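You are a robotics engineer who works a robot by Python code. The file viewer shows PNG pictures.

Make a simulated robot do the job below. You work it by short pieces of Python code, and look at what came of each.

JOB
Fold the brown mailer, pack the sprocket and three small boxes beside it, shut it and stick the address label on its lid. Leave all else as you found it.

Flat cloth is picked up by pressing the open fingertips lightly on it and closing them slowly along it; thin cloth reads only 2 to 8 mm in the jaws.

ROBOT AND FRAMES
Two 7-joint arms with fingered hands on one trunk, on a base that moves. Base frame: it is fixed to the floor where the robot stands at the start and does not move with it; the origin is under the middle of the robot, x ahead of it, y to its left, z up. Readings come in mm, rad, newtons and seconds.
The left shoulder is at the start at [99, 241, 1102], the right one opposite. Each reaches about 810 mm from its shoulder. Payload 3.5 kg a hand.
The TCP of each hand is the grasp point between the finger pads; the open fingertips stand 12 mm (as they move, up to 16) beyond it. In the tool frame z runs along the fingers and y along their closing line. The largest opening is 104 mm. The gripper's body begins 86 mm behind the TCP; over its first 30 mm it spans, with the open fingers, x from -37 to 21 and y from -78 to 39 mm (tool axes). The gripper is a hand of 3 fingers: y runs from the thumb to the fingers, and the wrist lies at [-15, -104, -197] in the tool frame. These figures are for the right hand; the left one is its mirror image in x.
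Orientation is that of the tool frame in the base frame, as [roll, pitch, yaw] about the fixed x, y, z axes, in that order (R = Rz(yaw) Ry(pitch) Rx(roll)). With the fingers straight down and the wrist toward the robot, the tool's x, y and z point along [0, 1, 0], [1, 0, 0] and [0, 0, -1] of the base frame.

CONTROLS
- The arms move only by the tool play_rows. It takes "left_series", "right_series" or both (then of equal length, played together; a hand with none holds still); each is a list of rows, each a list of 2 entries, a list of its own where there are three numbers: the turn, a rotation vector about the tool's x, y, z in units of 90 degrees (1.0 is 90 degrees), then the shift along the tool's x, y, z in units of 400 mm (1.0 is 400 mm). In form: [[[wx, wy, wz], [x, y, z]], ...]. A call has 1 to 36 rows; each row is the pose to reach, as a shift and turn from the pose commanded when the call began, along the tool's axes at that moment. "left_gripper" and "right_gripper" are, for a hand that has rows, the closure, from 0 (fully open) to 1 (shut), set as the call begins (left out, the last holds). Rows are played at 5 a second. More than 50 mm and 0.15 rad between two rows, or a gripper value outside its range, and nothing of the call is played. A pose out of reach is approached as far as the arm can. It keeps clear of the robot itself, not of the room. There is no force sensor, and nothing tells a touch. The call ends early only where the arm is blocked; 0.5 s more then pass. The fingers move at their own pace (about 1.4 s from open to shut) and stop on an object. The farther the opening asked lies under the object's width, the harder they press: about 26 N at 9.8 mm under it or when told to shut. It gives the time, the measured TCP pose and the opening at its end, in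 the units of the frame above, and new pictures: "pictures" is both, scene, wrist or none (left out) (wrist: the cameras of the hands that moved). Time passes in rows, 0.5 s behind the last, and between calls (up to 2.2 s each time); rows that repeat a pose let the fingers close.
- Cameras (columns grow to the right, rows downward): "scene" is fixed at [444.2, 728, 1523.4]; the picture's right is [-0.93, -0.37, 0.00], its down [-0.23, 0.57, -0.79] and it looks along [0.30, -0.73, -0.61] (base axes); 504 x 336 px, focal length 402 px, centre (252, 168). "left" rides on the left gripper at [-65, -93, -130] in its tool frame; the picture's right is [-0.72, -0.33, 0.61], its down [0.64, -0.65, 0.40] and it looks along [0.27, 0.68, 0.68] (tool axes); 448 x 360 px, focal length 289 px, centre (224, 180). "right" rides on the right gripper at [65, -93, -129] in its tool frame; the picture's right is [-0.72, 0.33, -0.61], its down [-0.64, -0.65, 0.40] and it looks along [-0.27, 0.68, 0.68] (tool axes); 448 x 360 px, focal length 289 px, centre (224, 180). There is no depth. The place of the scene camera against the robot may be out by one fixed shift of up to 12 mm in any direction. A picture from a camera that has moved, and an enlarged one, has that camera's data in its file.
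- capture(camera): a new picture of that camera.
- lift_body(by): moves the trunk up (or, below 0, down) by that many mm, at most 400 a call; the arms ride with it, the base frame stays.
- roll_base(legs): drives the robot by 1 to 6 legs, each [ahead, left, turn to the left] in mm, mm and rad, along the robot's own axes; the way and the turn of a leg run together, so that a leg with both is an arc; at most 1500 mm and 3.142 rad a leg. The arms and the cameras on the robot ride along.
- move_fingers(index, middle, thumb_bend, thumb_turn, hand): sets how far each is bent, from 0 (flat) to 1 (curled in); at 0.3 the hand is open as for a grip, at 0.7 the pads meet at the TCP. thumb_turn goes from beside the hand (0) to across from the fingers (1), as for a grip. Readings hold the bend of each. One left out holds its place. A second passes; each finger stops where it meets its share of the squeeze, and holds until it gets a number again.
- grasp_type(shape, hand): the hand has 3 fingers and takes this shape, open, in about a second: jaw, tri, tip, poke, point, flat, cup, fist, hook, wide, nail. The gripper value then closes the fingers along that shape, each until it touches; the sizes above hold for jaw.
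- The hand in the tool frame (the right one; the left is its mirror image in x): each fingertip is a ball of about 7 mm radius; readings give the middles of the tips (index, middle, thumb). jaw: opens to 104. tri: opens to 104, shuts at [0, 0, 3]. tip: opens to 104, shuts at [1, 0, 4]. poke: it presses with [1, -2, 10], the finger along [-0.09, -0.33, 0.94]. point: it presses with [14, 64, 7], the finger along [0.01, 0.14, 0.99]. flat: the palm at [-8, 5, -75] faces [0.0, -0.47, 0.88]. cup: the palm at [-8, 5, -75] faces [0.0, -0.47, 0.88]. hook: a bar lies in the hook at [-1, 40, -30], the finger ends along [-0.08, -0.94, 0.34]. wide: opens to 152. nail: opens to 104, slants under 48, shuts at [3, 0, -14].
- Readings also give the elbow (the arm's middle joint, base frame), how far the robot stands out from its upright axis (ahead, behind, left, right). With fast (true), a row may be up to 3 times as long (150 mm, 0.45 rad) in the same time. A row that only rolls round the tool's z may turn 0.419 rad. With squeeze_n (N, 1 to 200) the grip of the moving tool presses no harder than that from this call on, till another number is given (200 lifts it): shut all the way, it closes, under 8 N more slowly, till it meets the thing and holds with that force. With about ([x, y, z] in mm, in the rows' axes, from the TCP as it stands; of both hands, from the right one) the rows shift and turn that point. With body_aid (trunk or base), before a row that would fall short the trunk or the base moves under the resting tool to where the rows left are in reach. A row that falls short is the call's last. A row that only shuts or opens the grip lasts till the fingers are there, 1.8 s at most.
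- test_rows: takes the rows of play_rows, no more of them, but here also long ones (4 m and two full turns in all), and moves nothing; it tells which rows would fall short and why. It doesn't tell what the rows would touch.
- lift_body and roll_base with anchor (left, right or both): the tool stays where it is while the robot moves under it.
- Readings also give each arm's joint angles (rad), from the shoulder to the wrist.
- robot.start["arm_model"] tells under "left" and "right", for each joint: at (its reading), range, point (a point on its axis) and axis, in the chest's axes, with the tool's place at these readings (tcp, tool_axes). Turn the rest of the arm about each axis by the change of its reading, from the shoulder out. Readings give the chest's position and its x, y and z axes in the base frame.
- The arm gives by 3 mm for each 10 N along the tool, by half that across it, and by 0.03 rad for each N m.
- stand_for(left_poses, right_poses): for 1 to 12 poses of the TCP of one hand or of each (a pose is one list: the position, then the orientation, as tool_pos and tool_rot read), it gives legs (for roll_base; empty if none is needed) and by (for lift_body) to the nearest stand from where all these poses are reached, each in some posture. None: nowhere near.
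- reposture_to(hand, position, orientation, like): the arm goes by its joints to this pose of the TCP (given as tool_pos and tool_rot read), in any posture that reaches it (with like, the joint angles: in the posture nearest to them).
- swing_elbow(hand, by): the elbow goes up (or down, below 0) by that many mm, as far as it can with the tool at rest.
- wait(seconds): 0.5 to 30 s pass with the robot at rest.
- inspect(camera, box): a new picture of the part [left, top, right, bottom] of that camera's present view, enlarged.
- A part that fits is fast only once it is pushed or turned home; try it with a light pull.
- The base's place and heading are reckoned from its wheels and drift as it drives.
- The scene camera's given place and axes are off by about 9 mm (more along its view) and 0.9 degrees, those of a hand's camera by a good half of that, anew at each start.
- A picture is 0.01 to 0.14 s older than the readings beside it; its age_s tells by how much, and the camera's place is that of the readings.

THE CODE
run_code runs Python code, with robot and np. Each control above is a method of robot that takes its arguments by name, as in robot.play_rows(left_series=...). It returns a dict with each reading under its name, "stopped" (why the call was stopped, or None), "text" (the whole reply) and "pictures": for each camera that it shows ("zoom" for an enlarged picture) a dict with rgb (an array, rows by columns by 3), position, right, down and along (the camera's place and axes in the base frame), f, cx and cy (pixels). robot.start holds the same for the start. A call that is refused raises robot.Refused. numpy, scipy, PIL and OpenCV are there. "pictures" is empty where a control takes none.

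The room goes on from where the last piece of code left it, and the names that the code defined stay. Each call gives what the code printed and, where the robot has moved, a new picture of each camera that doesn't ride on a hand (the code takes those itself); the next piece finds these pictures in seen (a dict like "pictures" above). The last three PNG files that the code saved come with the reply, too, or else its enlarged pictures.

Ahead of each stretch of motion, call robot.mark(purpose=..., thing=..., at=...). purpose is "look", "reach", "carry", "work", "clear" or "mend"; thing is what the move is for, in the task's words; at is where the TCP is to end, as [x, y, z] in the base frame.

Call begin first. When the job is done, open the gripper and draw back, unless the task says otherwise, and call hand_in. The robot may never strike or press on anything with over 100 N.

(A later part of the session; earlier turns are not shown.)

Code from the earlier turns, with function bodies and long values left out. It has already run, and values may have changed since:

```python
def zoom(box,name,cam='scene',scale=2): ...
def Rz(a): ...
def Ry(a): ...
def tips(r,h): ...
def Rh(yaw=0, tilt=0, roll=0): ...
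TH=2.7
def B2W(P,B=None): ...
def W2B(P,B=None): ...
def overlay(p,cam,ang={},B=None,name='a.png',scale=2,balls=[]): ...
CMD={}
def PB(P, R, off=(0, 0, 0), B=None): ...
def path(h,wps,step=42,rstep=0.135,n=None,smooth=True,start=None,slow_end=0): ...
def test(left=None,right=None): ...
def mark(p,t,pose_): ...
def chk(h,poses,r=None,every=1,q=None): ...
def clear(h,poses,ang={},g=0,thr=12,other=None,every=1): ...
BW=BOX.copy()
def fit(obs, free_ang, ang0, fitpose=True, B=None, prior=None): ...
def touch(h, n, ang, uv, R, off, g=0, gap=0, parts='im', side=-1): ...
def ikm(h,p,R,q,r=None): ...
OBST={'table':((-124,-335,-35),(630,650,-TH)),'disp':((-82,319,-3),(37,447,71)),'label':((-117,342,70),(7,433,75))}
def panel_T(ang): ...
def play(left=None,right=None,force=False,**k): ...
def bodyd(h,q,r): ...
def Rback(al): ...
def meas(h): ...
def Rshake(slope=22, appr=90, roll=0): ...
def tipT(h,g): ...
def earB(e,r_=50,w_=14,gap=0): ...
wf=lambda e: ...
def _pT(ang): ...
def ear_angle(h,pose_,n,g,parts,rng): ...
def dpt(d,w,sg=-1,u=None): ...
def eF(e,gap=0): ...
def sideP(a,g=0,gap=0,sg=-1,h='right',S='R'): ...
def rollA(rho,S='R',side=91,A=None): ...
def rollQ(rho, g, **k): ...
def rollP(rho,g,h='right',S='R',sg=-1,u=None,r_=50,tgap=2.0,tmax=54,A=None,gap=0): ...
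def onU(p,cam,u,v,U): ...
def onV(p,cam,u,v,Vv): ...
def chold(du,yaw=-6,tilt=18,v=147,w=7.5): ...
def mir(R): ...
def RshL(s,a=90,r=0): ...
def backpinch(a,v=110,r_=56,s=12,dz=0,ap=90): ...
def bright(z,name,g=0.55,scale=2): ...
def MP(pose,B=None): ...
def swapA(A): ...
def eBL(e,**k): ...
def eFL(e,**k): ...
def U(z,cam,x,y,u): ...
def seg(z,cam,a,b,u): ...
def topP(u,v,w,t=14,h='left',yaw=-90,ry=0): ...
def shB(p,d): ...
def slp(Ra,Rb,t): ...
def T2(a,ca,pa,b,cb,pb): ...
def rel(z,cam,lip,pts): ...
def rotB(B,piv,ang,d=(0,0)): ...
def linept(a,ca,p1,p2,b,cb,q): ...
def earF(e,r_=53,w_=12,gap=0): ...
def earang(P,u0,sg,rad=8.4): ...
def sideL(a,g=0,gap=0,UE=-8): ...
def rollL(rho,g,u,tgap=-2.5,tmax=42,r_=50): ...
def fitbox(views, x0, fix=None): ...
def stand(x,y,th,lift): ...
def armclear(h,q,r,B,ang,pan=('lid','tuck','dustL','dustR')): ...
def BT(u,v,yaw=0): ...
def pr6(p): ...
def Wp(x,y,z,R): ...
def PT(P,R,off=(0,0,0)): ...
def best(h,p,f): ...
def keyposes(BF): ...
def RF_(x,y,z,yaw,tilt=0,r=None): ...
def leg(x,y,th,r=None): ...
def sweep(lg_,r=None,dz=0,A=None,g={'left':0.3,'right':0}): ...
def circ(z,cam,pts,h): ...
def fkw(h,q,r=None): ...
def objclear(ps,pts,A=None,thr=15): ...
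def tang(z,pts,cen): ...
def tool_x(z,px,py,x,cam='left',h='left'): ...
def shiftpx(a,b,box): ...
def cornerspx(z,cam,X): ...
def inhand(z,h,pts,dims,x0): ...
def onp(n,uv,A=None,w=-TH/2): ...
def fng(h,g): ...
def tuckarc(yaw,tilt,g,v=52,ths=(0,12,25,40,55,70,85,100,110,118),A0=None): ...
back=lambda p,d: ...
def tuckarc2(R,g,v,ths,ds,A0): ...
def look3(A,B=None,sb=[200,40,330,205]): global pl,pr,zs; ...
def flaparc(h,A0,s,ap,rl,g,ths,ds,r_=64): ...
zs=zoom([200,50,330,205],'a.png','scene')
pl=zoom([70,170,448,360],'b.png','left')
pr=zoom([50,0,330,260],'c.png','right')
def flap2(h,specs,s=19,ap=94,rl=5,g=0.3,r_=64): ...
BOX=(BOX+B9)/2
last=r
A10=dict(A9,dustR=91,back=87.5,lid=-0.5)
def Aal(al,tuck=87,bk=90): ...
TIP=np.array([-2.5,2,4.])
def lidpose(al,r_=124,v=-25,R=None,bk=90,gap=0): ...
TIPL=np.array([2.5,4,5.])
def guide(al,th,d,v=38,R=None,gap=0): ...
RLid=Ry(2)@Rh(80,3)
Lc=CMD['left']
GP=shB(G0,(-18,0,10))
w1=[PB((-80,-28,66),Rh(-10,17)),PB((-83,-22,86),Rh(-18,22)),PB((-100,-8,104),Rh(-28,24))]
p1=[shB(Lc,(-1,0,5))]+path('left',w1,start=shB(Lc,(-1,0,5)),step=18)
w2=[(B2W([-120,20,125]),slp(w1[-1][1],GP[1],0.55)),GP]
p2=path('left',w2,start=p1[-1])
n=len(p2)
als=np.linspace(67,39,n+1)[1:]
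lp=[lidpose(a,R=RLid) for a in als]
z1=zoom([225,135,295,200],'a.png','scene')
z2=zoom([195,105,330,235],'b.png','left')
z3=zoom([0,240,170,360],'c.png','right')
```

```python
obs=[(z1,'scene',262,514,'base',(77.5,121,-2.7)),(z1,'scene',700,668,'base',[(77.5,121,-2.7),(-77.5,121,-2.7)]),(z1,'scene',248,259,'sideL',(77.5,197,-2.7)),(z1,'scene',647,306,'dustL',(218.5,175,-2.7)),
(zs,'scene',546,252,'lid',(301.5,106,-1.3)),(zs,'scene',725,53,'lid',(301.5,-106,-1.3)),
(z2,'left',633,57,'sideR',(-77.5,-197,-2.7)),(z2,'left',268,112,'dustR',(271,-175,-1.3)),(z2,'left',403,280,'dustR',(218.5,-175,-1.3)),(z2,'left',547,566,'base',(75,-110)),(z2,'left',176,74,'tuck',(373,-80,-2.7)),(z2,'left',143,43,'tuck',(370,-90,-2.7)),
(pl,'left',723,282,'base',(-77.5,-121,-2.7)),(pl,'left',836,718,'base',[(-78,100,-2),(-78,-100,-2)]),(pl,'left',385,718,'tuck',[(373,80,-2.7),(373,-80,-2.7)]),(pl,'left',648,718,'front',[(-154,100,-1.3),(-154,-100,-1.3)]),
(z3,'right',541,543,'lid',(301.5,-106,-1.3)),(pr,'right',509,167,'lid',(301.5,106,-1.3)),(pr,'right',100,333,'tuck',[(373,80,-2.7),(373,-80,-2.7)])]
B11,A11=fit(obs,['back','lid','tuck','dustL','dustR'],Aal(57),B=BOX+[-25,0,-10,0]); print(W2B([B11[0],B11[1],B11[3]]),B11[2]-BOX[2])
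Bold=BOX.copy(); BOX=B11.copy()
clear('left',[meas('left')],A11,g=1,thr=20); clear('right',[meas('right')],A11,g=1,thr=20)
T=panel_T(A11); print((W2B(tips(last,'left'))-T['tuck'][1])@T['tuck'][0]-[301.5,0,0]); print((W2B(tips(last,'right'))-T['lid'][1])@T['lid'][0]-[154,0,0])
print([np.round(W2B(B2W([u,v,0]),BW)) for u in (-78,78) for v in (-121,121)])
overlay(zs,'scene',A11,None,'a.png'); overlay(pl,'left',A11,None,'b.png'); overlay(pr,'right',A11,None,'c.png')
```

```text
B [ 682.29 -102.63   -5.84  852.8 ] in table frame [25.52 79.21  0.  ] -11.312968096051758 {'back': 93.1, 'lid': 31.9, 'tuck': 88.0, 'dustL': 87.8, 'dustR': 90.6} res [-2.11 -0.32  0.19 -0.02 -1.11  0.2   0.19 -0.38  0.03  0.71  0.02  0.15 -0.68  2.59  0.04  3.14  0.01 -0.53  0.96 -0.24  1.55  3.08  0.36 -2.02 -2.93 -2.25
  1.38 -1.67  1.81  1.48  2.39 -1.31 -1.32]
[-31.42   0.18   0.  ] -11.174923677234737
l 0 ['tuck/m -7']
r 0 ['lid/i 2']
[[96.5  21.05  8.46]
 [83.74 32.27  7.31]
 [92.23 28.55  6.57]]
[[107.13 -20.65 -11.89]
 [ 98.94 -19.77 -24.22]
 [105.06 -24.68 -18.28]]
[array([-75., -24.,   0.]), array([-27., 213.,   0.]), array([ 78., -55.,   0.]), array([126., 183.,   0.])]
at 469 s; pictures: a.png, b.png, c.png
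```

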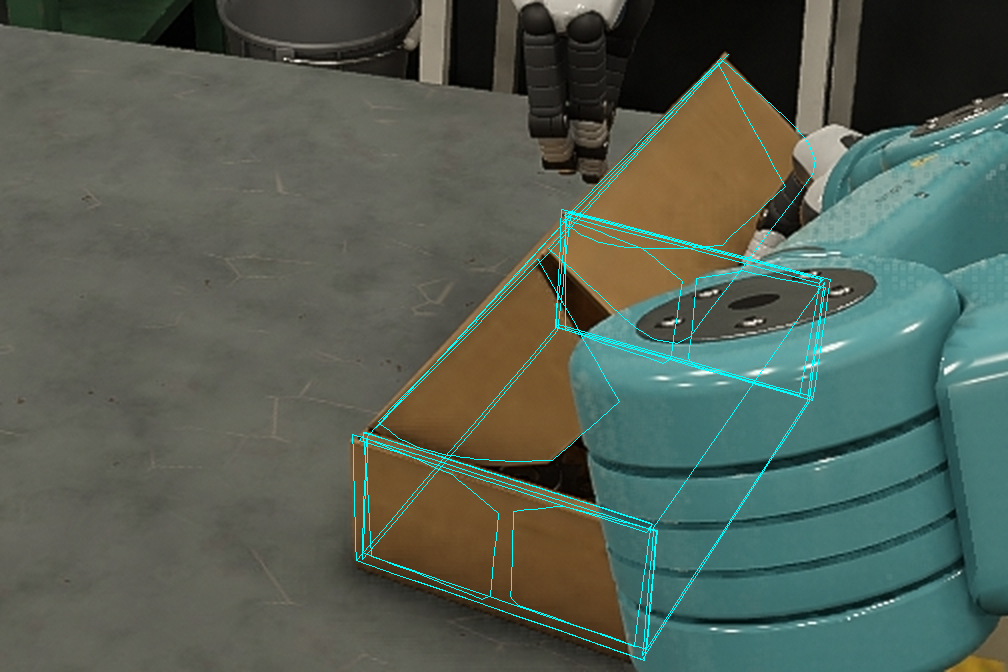

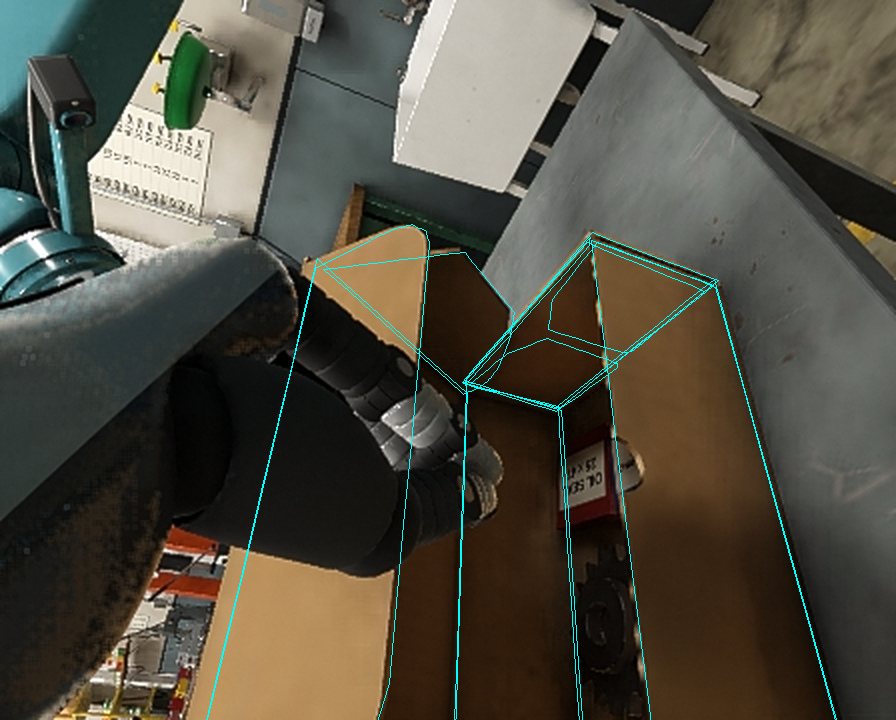

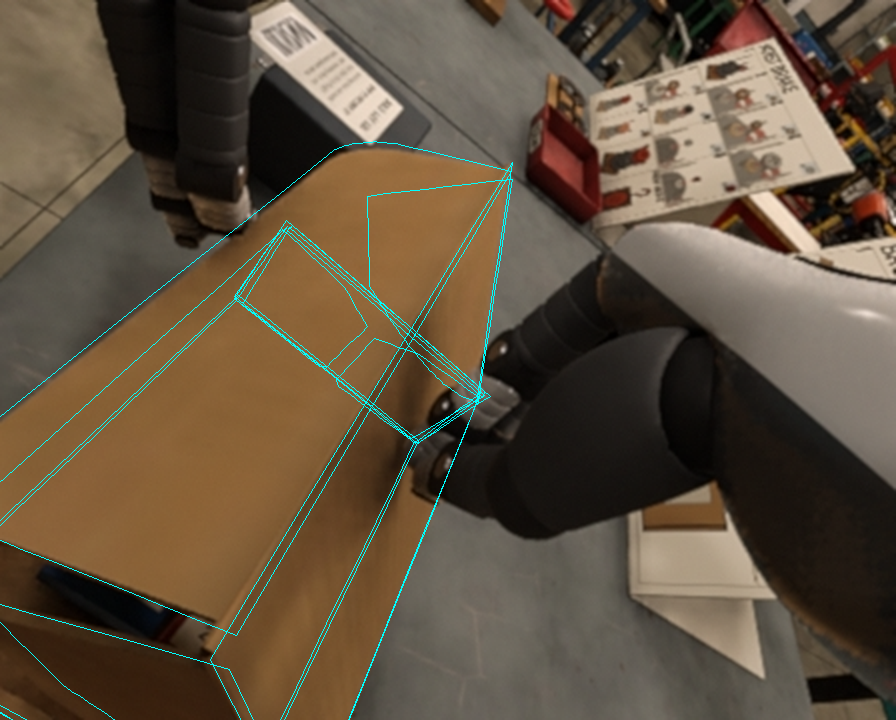

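```python
A10.update(dustL=88.5,dustR=90.5)
def Aal(al,tuck=88,bk=92.5): return dict(A10,back=bk,lid=180-al-bk,tuck=tuck)
RLid=Rz(-BOX[2])@CMD['right'][1]; RG=Rz(-BOX[2])@CMD['left'][1]; print(RLid,RG)
def lidpose(al,r_=105,v=-20,R=None,gap=2):
    return touch('right','lid',Aal(al),(154+r_,v),RLid if R is None else R,TIP,g=1,gap=gap,parts=('i','m','t'))
def guide(al,th,d,v=22,R=None,gap=1.5):
    return touch('left','tuck',Aal(al,th),(301.5+d,v),RG if R is None else R,TIPL,g=1,gap=gap,parts=('i','m','t'))
print(W2B(meas('right')[0]),W2B(CMD['right'][0]),W2B(lidpose(55)[0]))
print(W2B(meas('left')[0]),W2B(CMD['left'][0]))
RG2=Ry(-20)@Rh(-72,8)
sp=[(55,88,60),(54,97,59),(53,106,58),(47,106,57),(41,106,56),(35,107,54),(30,107,50),(25,107,41)]
gp=[guide(*s_,R=RG2) for s_ in sp]; q=last['left_joint angles']
for s_,p_ in zip(sp,gp):
    q,m=ikm('left',*p_,q,last); T=panel_T(Aal(*s_[:2])); print('  ',s_,np.round(W2B(p_[0])),round(m,2),round(bodyd('left',q,last)),'tuck tip',np.round(onp('tuck',(373,0),Aal(*s_[:2]),-TH)),np.round((W2B(p_[0]+np.array(tipT('left',1))@p_[1].T)-T['tuck'][1])@T['tuck'][0]-[301.5,0,0]).tolist())
clear('left',gp,[Aal(*s_[:2]) for s_ in sp],g=1,thr=14,other=([lidpose(s_[0]) for s_ in sp],1.0))
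```

```text
[[-1.   -0.02 -0.04]
 [-0.02  1.    0.05]
 [ 0.03  0.05 -1.  ]] [[ 0.81  0.34  0.48]
 [ 0.42 -0.9  -0.08]
 [ 0.41  0.27 -0.87]]
[ 25.63 -21.48 173.7 ] [ 21.61 -23.17 167.89] [ 24.5  -22.23 175.82]
[-85.54  26.66 142.1 ] [-82.1   26.41 144.63]
   (55, 88, 60) [-72.  26. 176.] 0.35 338 tuck tip [-72.   0. 159.] [[67.0, 17.0, -15.0], [51.0, 22.0, -11.0], [66.0, 33.0, -13.0]]
   (54, 97, 59) [-70.  26. 167.] 0.37 340 tuck tip [-67.   0. 148.] [[65.0, 17.0, -17.0], [50.0, 22.0, -11.0], [65.0, 33.0, -16.0]]
   (53, 106, 58) [-66.  26. 159.] 0.39 343 tuck tip [-60.   0. 138.] [[63.0, 17.0, -20.0], [50.0, 22.0, -11.0], [63.0, 33.0, -18.0]]
   (47, 106, 57) [-74.  26. 145.] 0.38 336 tuck tip [-65.   0. 123.] [[62.0, 17.0, -21.0], [49.0, 22.0, -11.0], [62.0, 33.0, -20.0]]
   (41, 106, 56) [-81.  26. 131.] 0.38 330 tuck tip [-70.   0. 109.] [[60.0, 17.0, -22.0], [49.0, 22.0, -11.0], [60.0, 33.0, -21.0]]
   (35, 107, 54) [-85.  26. 117.] 0.38 327 tuck tip [-71.   0.  93.] [[57.0, 17.0, -24.0], [47.0, 22.0, -11.0], [58.0, 33.0, -22.0]]
   (30, 107, 50) [-87.  26. 108.] 0.39 325 tuck tip [-72.   0.  80.] [[53.0, 17.0, -25.0], [44.0, 22.0, -11.0], [53.0, 33.0, -23.0]]
   (25, 107, 41) [-88.  26. 103.] 0.4 324 tuck tip [-72.   0.  68.] [[43.0, 17.0, -25.0], [36.0, 22.0, -11.0], [44.0, 33.0, -24.0]]
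l 0 ['tuck/m 1']
l 1 ['tuck/m 1']
l 2 ['tuck/m 1']
l 3 ['tuck/m 1']
l 4 ['tuck/m 1']
l 5 ['tuck/m 1']
l 6 ['tuck/m 1']
l 7 ['lid/m 9', 'tuck/m 1']
at 469 s; pictures: none, as the robot has not moved
```

```python
MIDL=tipT('left',1)[1]
def guide(al,th,d,v=22,R=None,gap=1.5):
    return touch('left','tuck',Aal(al,th),(301.5+d,v),RG2 if R is None else R,MIDL,g=1,gap=gap,parts=('i','m','t'))
Lm=meas('left'); T=panel_T(A11); dT=T['tuck'][0][:,0]; nT=-T['tuck'][0][:,2]; print(dT,nT)
G0=guide(56,88,59,gap=4)
a1=(Lm[0]+Rz(BOX[2])@(dT*5+nT*6),slp(CMD['left'][1],G0[1],0.2)); a2=(Lm[0]+Rz(BOX[2])@(dT*0+nT*20),slp(CMD['left'][1],G0[1],0.5)); a3=(G0[0]+Rz(BOX[2])@(dT*6+nT*5),slp(CMD['left'][1],G0[1],0.85))
pL=[a1,a2,a3,G0]; clear('left',pL,Aal(55.5),g=1,thr=20); print([np.round(W2B(p[0])).tolist() for p in pL])
Rm=(meas('right')[0]+Rz(BOX[2])@[0,0,0.5],CMD['right'][1])
mark('mend','mailer tuck flap',G0)
r=play(left=pL,right=[Rm]*4)
look3(Aal(56),sb=[215,75,335,205])
```

```text
[-0.84  0.   -0.54] [-0.54 -0.    0.84]
l 0 ['tuck/m 2']
l 1 ['tuck/m 5']
l 2 ['tuck/m 10']
l 3 ['tuck/m 4']
[[-93.0, 27.0, 144.0], [-96.0, 27.0, 159.0], [-87.0, 26.0, 177.0], [-79.0, 26.0, 176.0]]
left n 4 tcpB [-79.51  26.68 175.1 ] errB [-0.6   0.95 -0.82] rot err 0.004 open 0.0 tipsB [[-83.1, 21.4, 169.4], [-69.9, 32.2, 177.2], [-78.4, 30.0, 173.8]] q [1.698, 0.518, -1.939, 2.201, 0.529, -0.578, 0.703]
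right n 4 tcpB [ 27.22 -20.31 173.  ] errB [ 1.59  1.17 -1.2 ] rot err 0.003 open 0.0 tipsB [[20.4, -18.1, 169.5], [35.9, -18.6, 169.4], [27.5, -23.5, 171.1]] q [1.225, 0.696, -1.14, 1.649, 1.66, -1.164, -0.592]
at 470 s; pictures: scene, a.png, b.png, c.png
```

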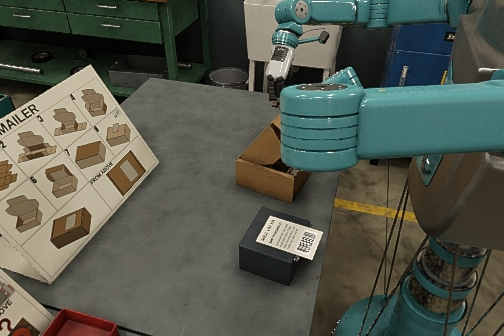

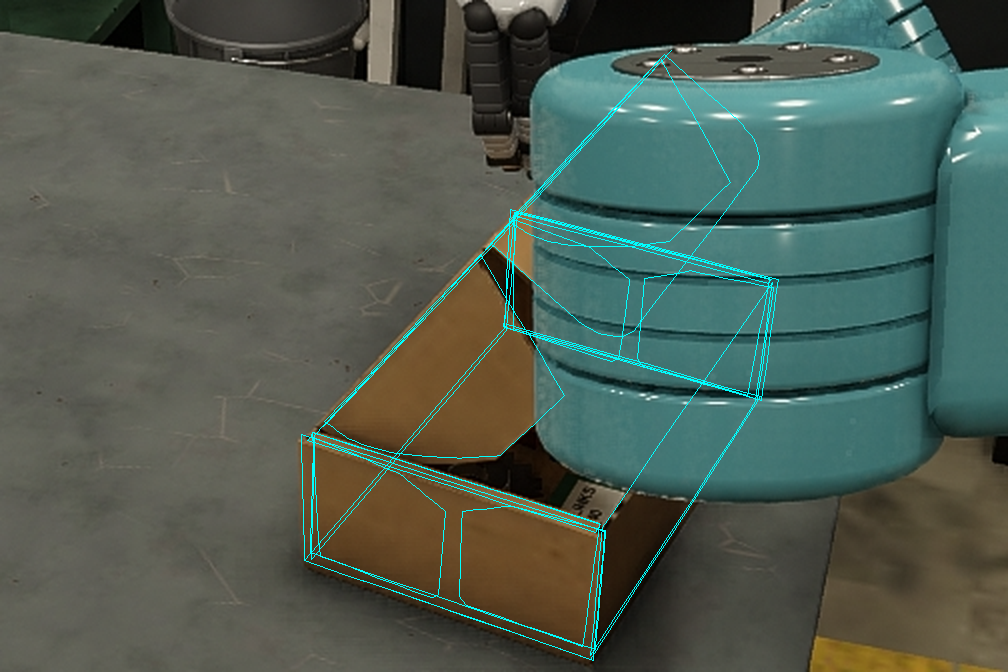

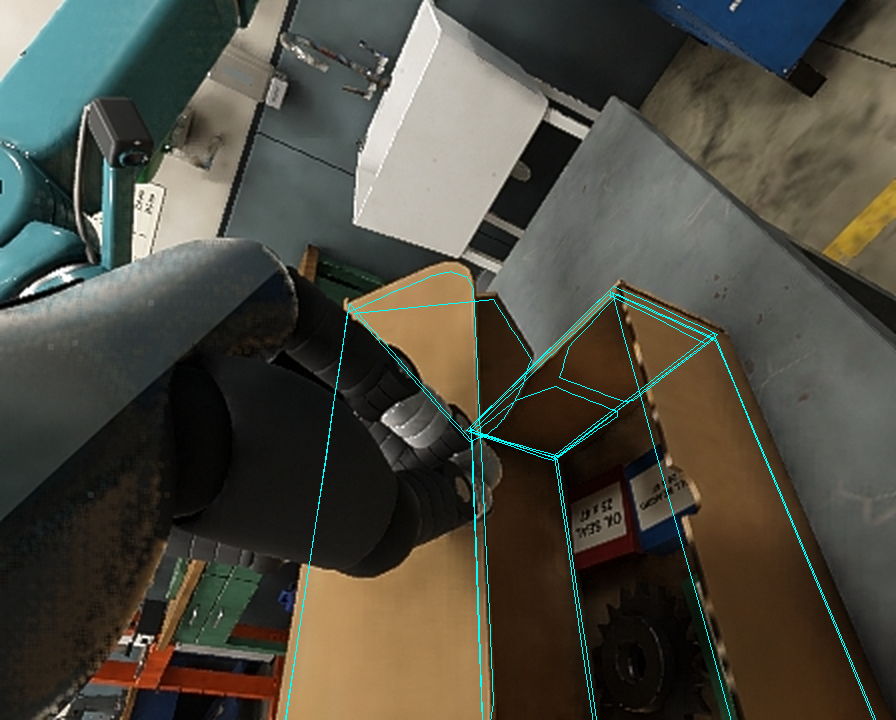

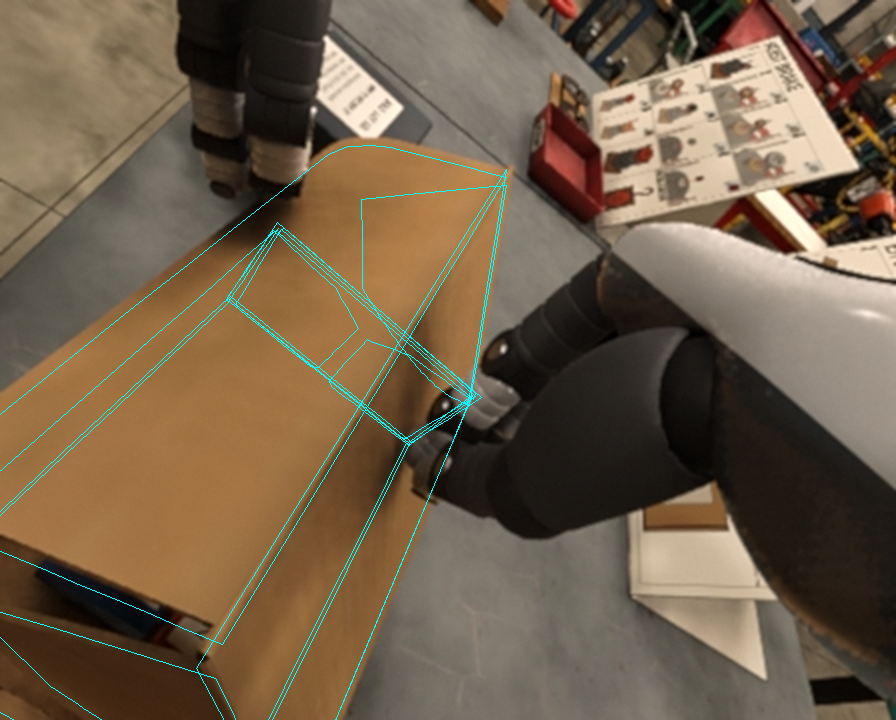

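```python
sp=[(55.5,92,57),(54,101,56),(52,108,56),(48.5,109,56),(45,109,56)]
gp=[guide(*s_) for s_ in sp]; lp=[lidpose(s_[0]) for s_ in sp]; print([np.round(W2B(p[0])).tolist() for p in lp])
mark('work','mailer lid',lidpose(0,r_=120))
r=play(left=gp,right=lp)
look3(Aal(45,109),sb=[215,75,335,205])
```

```text
[[25.0, -22.0, 176.0], [23.0, -22.0, 175.0], [19.0, -22.0, 173.0], [13.0, -22.0, 169.0], [8.0, -22.0, 166.0]]
left n 5 tcpB [-78.1   25.61 132.  ] errB [-0.58 -0.11 -0.75] rot err 0.005 open 0.0 tipsB [[-81.7, 20.4, 126.3], [-68.5, 31.2, 134.1], [-77.0, 29.0, 130.7]] q [1.559, 0.511, -1.943, 2.136, 0.41, -0.569, 0.688]
right n 5 tcpB [  8.46 -22.63 166.9 ] errB [ 0.59 -0.4   1.28] rot err 0.003 open 0.0 tipsB [[1.7, -20.4, 163.3], [17.1, -20.9, 163.4], [8.8, -25.8, 165.0]] q [1.194, 0.73, -1.147, 1.733, 1.63, -1.134, -0.548]
at 472 s; pictures: scene, a.png, b.png, c.png
```

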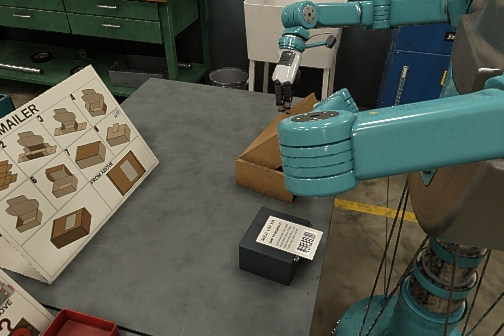

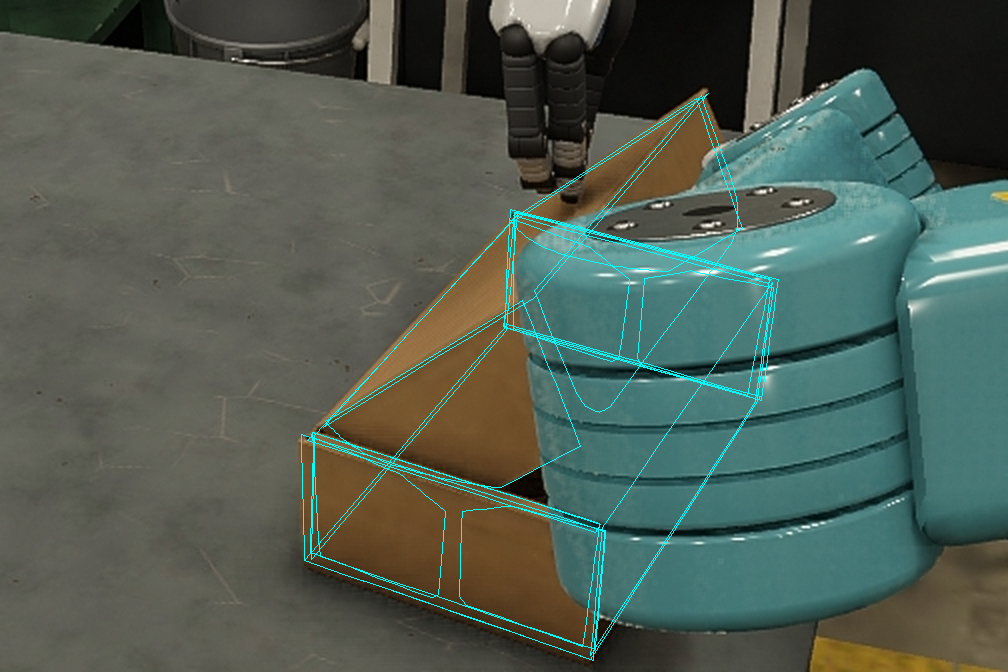

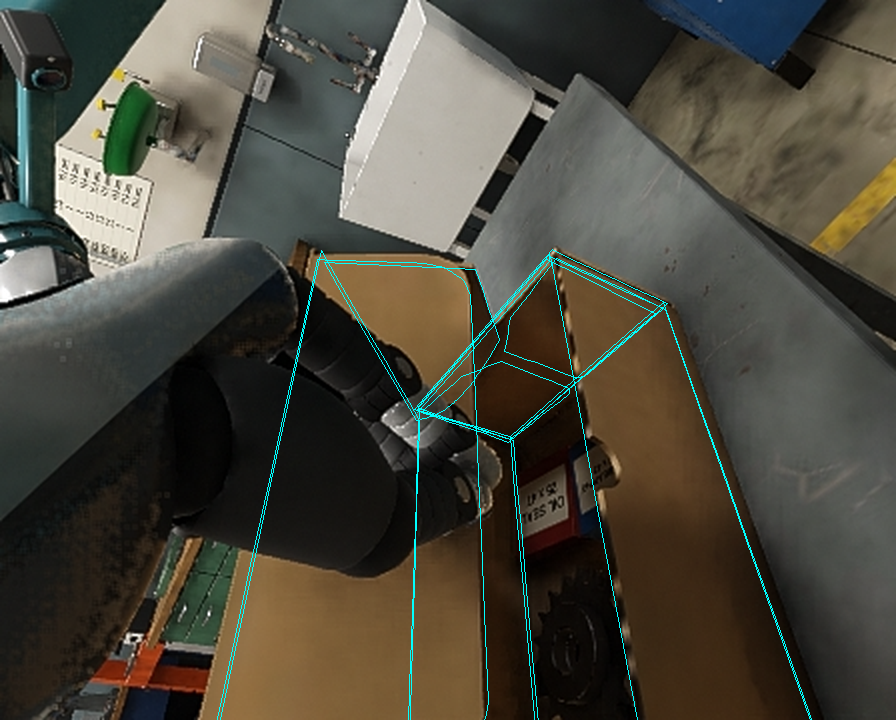

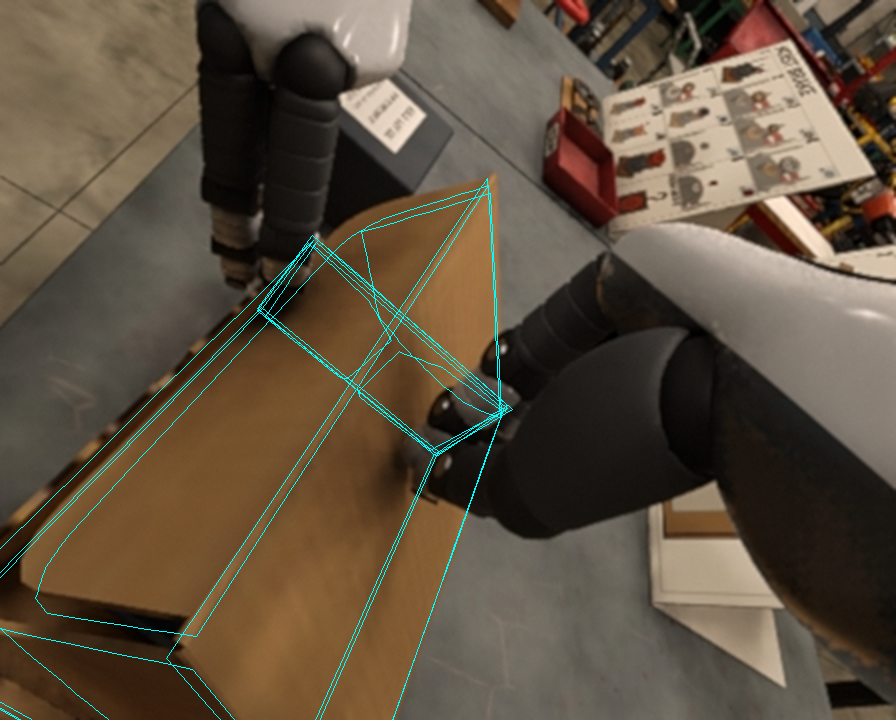

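```python
sp=[(41,110,56),(37,111,56),(33,112,55)]
gp=[guide(*s_) for s_ in sp]; lp=[lidpose(s_[0]) for s_ in sp]; print(onp('tuck',(373,0),Aal(33,112),-TH))
clear('left',gp,[Aal(*s_[:2]) for s_ in sp],g=1,thr=14,other=(lp,1.0))
r=play(left=gp,right=lp)
look3(Aal(33,112),sb=[215,75,335,205])
z2=zoom([190,100,350,360],'a.png','left'); bright(z2,'a.png',0.6)
```

```text
[-65.55   0.    86.48]
l 0 ['tuck/m 1']
l 1 ['tuck/m 1']
l 2 ['tuck/m 1']
left n 3 tcpB [-84.08  25.1  103.1 ] errB [-0.4  -0.62  0.38] rot err 0.004 open 0.0 tipsB [[-87.7, 19.9, 97.4], [-74.5, 30.7, 105.2], [-83.0, 28.5, 101.8]] q [1.478, 0.506, -1.957, 2.108, 0.305, -0.567, 0.712]
right n 3 tcpB [ -8.47 -21.25 149.3 ] errB [ 0.89  0.98 -0.11] rot err 0.003 open 0.0 tipsB [[-15.3, -19.0, 145.8], [0.2, -19.5, 145.7], [-8.2, -24.5, 147.4]] q [1.155, 0.756, -1.161, 1.803, 1.59, -1.096, -0.51]
at 473 s; pictures: scene, b.png, c.png, a.png
```

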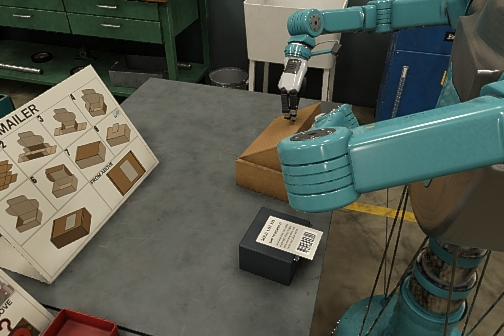

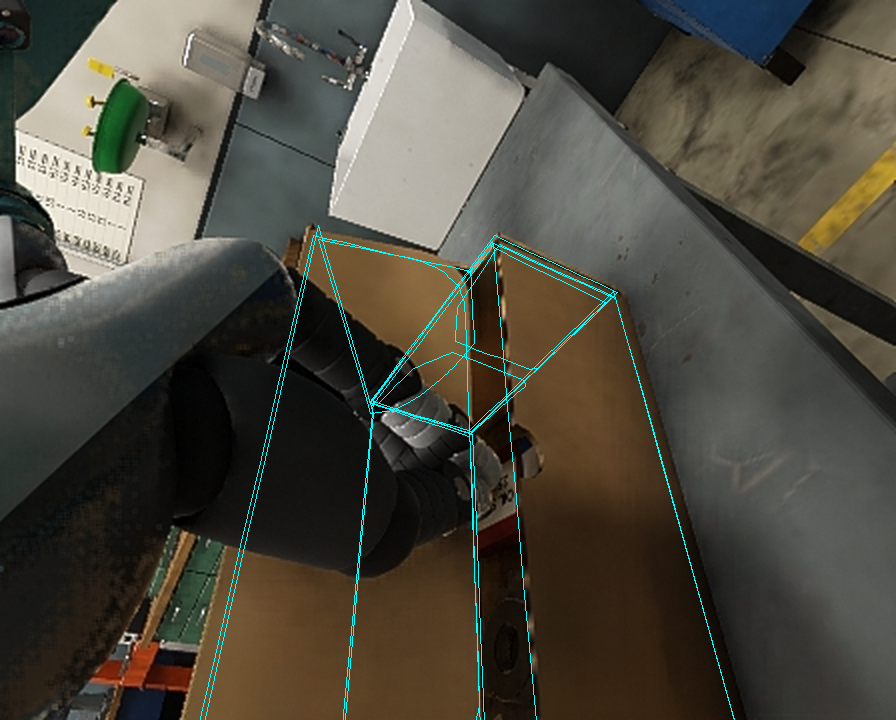

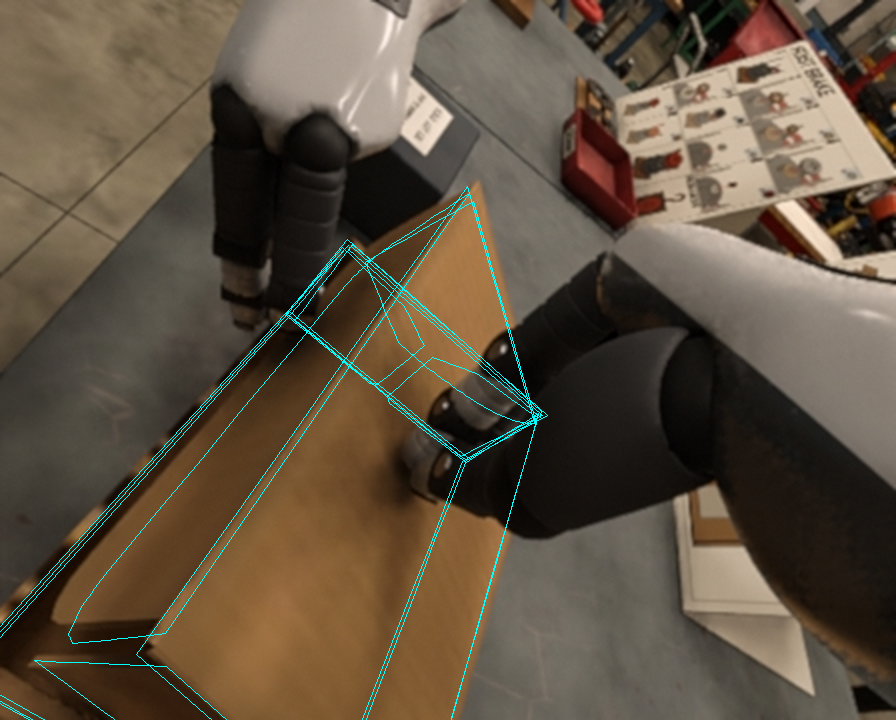

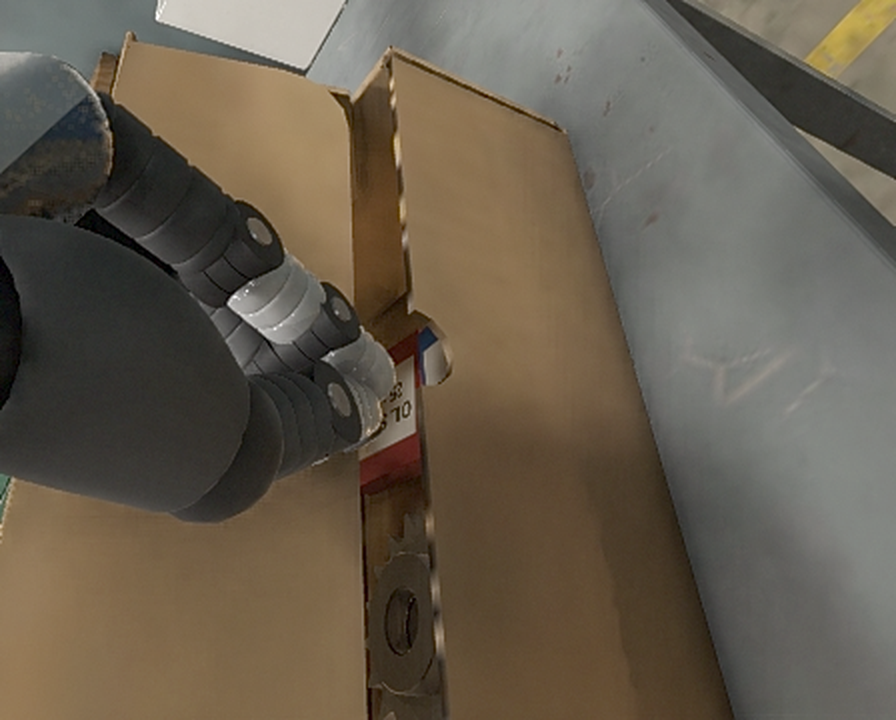

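```python
sp=[(29.5,112,53),(26,111,47),(22.5,108,40)]
gp=[guide(*s_) for s_ in sp]; lp=[lidpose(s_[0]) for s_ in sp]; print(onp('tuck',(373,0),Aal(22.5,108),-TH))
clear('left',gp,[Aal(*s_[:2]) for s_ in sp],g=1,thr=14,other=(lp,1.0))
r=play(left=gp,right=lp)
look3(Aal(22.5,108),sb=[215,75,335,205])
z2=zoom([190,100,350,360],'a.png','left'); bright(z2,'a.png',0.6)
```

```text
[-70.11   0.    61.35]
l 0 ['front/t 9', 'lid/m 13', 'tuck/m 1']
l 1 ['front/t 8', 'lid/m 9', 'tuck/m 1']
l 2 ['front/t 9', 'lid/m 8', 'tuck/m 1']
left n 3 tcpB [-88.41  25.16  91.9 ] errB [ 0.63 -0.56  0.05] rot err 0.004 open 0.0 tipsB [[-92.0, 19.9, 86.2], [-78.8, 30.7, 94.0], [-87.3, 28.5, 90.6]] q [1.436, 0.51, -1.955, 2.105, 0.267, -0.574, 0.71]
right n 3 tcpB [-21.93 -21.32 132.8 ] errB [-0.7   0.91  0.54] rot err 0.003 open 0.0 tipsB [[-28.7, -19.1, 129.3], [-13.3, -19.6, 129.2], [-21.6, -24.5, 130.9]] q [1.114, 0.771, -1.175, 1.845, 1.552, -1.061, -0.492]
at 474 s; pictures: scene, b.png, c.png, a.png
```

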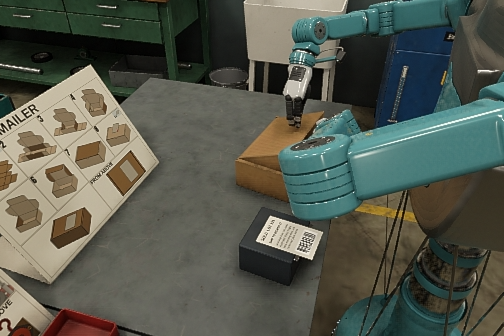

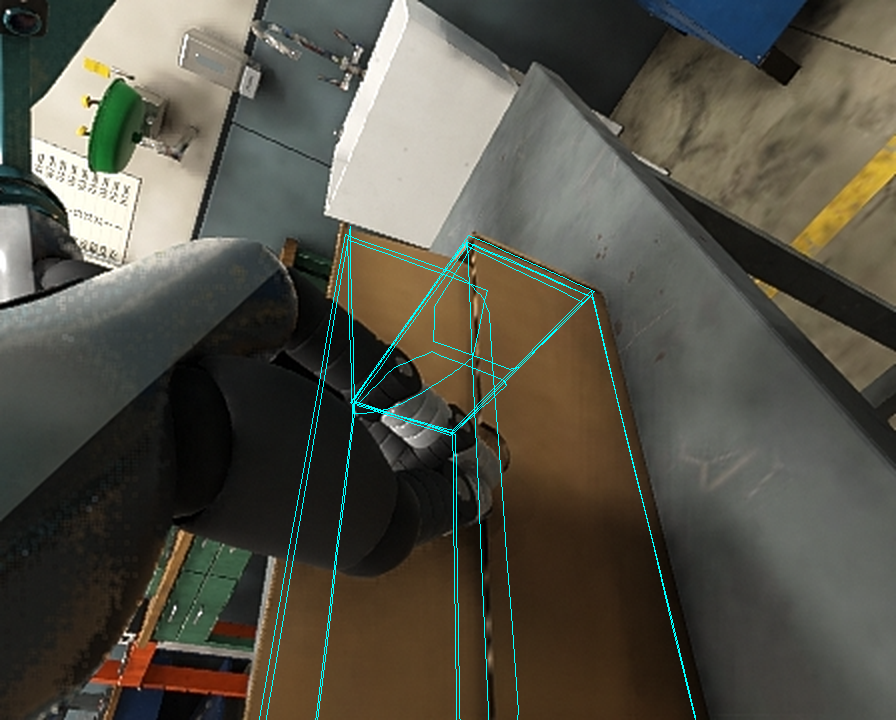

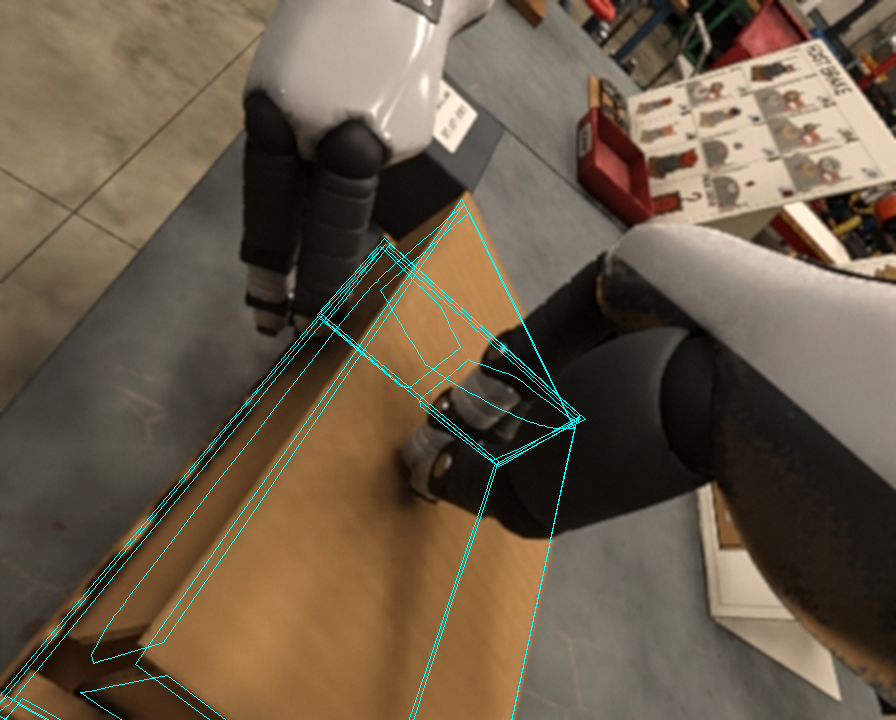

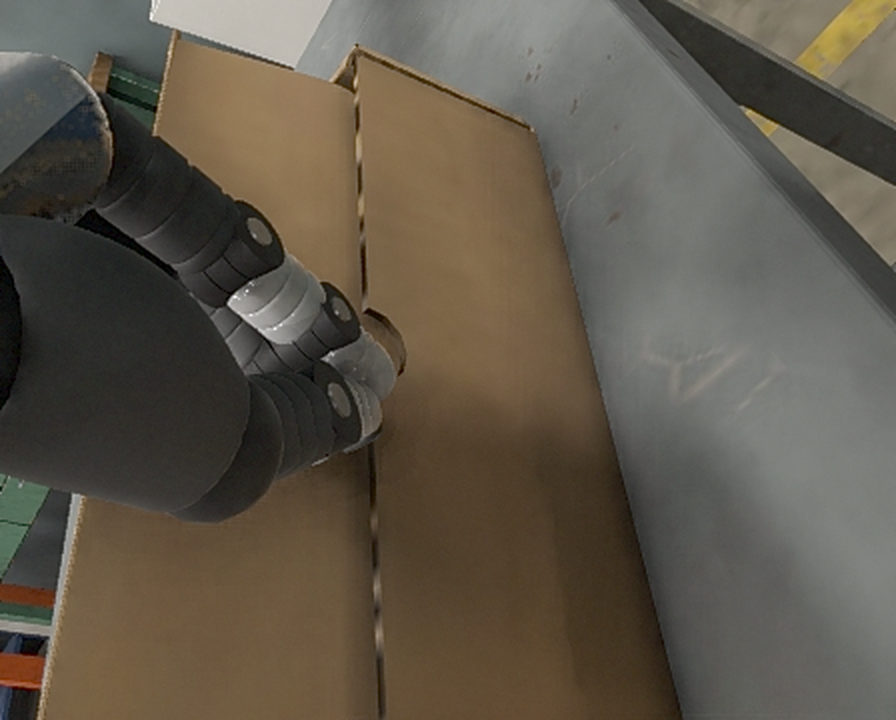

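```python
z=zoom([245,200,335,270],'a.png','scene'); bright(z,'a.png',0.8)
LC=np.array([[-116,357],[-106,432],[-3,342],[7,419]],float); print(OBST)
ly=np.degrees(np.arctan2(*(LC[2:].mean(0)-LC[:2].mean(0))[::-1])); fm=LC[:2].mean(0); print(ly,fm)
Rl=Rz(ly)
for ya,tl in ((0,80),(-20,80),(-30,80),(-40,80)):
    Rgl=Rh(ya,tl)
    Gl=PT(np.r_[fm,73]+Rl@[13,0,0],Rl@Rgl,(2,0,3.5)); b=best('left',Gl,last)
    Pl=PB((2.75-44,0,77.5+27),Ry(14)@Rgl,(2,0,3.5)); b2=best('left',Pl,last)
    print(ya,tl,np.round(b[0],2),round(b[1]),b[2],'|',np.round(b2[0],2),round(b2[1]),b2[2])
    clear('left',[Gl],Aal(0,90),g=0.75,thr=15); clear('left',[Pl],Aal(0,90),g=0.92,thr=15)
```

```text
{'table': ((-124, -335, -35), (630, 650, -2.7)), 'disp': ((-82, 319, -3), (37, 447, 71)), 'label': ((-117, 342, 70), (7, 433, 75))}
-7.062602670415773 [-111.   394.5]
0 80 0.56 279 [-0.59  0.24 -0.14  1.74  0.21  1.   -0.1 ] | 0.45 193 [ 0.67  0.12 -1.77  1.61  1.9   1.56 -1.39]
l 0 ['disp/t 13', 'label/t 10']
l 0 ['front/t 8', 'lid/t 6', 'tuck/t 8']
-20 80 0.71 360 [-0.21  0.91 -0.85  1.67  0.76  1.29 -0.29] | 0.74 226 [ 0.67  0.34 -1.69  1.73  1.75  1.16 -1.13]
l 0 ['disp/t 13', 'label/t 10']
l 0 ['front/t 8', 'lid/t 6', 'tuck/t 8']
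-30 80 0.6 397 [ 0.09  1.03 -1.23  1.6   0.82  1.41 -0.22] | 0.53 218 [-0.03  0.13 -0.72  1.72  0.28  0.28 -0.13]
l 0 ['disp/t 13', 'label/t 10']
l 0 ['front/t 8', 'lid/t 6', 'tuck/t 8']
-40 80 0.71 432 [-0.15  0.93 -0.74  1.52  0.43  1.3   0.18] | 0.77 281 [ 0.27  0.37 -1.04  1.67  0.79  0.44 -0.29]
l 0 ['disp/t 13', 'label/t 10']
l 0 ['front/t 7', 'lid/t 5', 'tuck/t 7']
at 474 s; pictures: a.png
```

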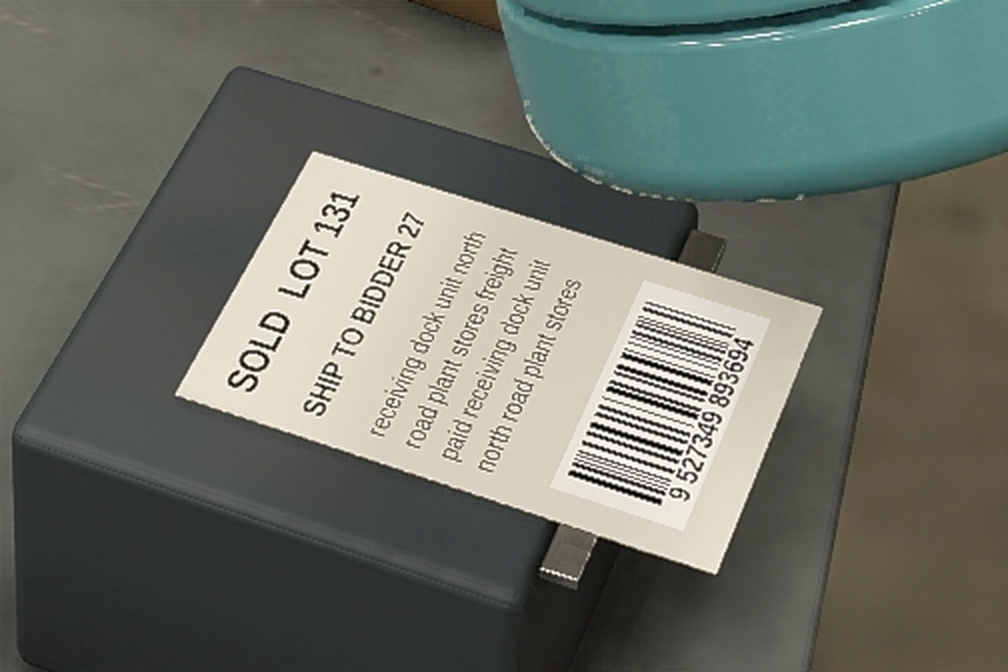

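```python
Rgl=Rh(-28,86)
Gl=PT(np.r_[fm,73]+Rl@[13,0,0],Rl@Rgl,(2,0,3.5)); PGl=shB(back(Gl,42),(0,0,3))
Pl=PB((2.75-43,0,77.5+27),Ry(17)@Rgl,(2,0,3.5)); print(best('left',Gl,last),best('left',Pl,last))
RL0=CMD['left'][1]
wl=[PB((-108,35,108),RG2),(B2W([-165,270,135],BW),slp(RL0,PGl[1],0.45)),(B2W([-185,410,92],BW),slp(RL0,PGl[1],0.9)),PGl]
pL=path('left',wl,slow_end=20); als=[19,15,11,7,3.5,0.5,-1.5,-2.8]; lp=[lidpose(a,r_=105+min(8,2*i)) for i,a in enumerate(als)]
test(left=pL,right=lp); clear('left',pL,[Aal(a,100) for a in als+[0]*30],g=0.7,thr=18,other=(lp,1.0)); chk('left',pL,every=2); print([np.round(W2B(p[0])).tolist() for p in lp])
```

```text
(np.float64(0.47201833575472274), np.float64(387.8407018439102), array([ 0.11,  0.95, -1.25,  1.5 ,  0.81,  1.54, -0.22])) (np.float64(0.4883133121780422), np.float64(206.49884166867557), array([-0.05,  0.09, -0.71,  1.66,  0.26,  0.38, -0.15]))
TEST 12 8 every row is in reach
left fingertips at the last pose, as now bent (base frame): [[489.0, 211.0, 933.0], [494.0, 227.0, 929.0], [491.0, 218.0, 928.0]]
right fingertips at the last pose, as now bent (base frame): [[632.0, -118.0, 934.0], [647.0, -120.0, 935.0], [638.0, -125.0, 936.0]]
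l 11 ['label/t 16']
0 tcp [-117.   41.  112.] wrist [-209.  174.  266.] elb [-244.  444.  331.] q [ 1.34  0.64 -1.86  2.27  0.25 -0.65  0.63] m0.25 j4 
2 tcp [-173.   85.  128.] wrist [-293.  237.  238.] elb [-377.  501.  275.] q [ 0.79  1.   -1.55  2.48 -0.22 -0.52  0.65] m0.03 j4 
4 tcp [-218.  138.  135.] wrist [-364.  296.  197.] elb [-587.  458.  246.] q [-0.55  0.91 -0.34  2.48 -1.39  0.14  1.47] m0.03 j4 
6 tcp [-245.  198.  127.] wrist [-411.  348.  138.] elb [-676.  330.  227.] q [-0.83  0.4   0.15  2.26 -0.8   0.81  0.87] m0.26 j4 
8 tcp [-266.  260.  105.] wrist [-443.  390.   66.] elb [-667.  297.  206.] q [-0.77  0.27  0.27  1.92 -0.53  1.2   0.75] m0.38 j1 
10 tcp [-247.  295.   84.] wrist [-428.  397.    1.] elb [-625.  296.  171.] q [-0.59  0.25  0.22  1.61 -0.34  1.38  0.69] m0.57 j1 
11 tcp [-225.  300.   79.] wrist [-406.  396.  -11.] elb [-606.  301.  160.] q [-0.51  0.26  0.18  1.54 -0.3   1.37  0.67] m0.64 j6 
[[-24.0, -22.0, 126.0], [-29.0, -22.0, 119.0], [-34.0, -22.0, 112.0], [-38.0, -22.0, 104.0], [-41.0, -22.0, 97.0], [-42.0, -22.0, 91.0], [-42.0, -22.0, 88.0], [-43.0, -22.0, 85.0]]
at 474 s; pictures: scene
```

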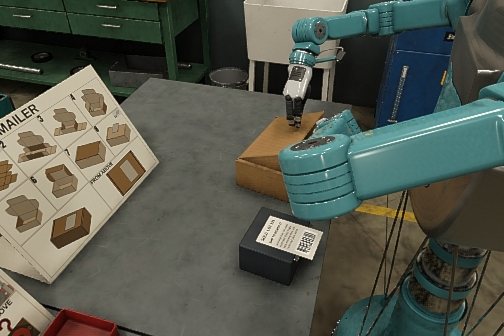

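```python
W1=PB((-112,95,125),Ry(-8)@Rh(-66,22))
pL=path('left',[PB((-104,32,104),RG2),W1],step=20); test(left=pL,right=lp); clear('left',pL,[Aal(a,100) for a in als+[0]*30],g=1,thr=12,other=(lp,1.0))
mark('work','mailer lid',lp[-1])
r=play(left=pL,right=lp)
look3(Aal(-1,88),sb=[220,95,335,205])
z2=zoom([150,60,400,330],'b.png','left'); bright(z2,'b.png',0.6)
```

```text
TEST 5 8 every row is in reach
left fingertips at the last pose, as now bent (base frame): [[576.0, -3.0, 974.0], [589.0, 8.0, 977.0], [581.0, 5.0, 974.0]]
right fingertips at the last pose, as now bent (base frame): [[632.0, -118.0, 934.0], [647.0, -120.0, 935.0], [638.0, -125.0, 936.0]]
l 0 ['tuck/m 12']
left n 5 tcpB [-110.55   94.27  124.6 ] errB [ 1.45 -0.73 -0.4 ] rot err 0.003 open 0.0 tipsB [[-114.5, 87.7, 120.8], [-101.1, 100.4, 124.1], [-109.8, 97.2, 122.4]] q [1.429, 0.881, -1.943, 2.199, 0.309, -0.204, 0.728]
right n 8 tcpB [-41.54 -23.22  85.1 ] errB [ 1.05 -0.99 -0.18] rot err 0.003 open 0.0 tipsB [[-48.3, -21.0, 81.6], [-30.4, -21.0, 81.9], [-40.2, -26.3, 83.0]] q [1.021, 0.784, -1.237, 1.868, 1.466, -0.955, -0.501]
at 476 s; pictures: scene, a.png, c.png, b.png
```

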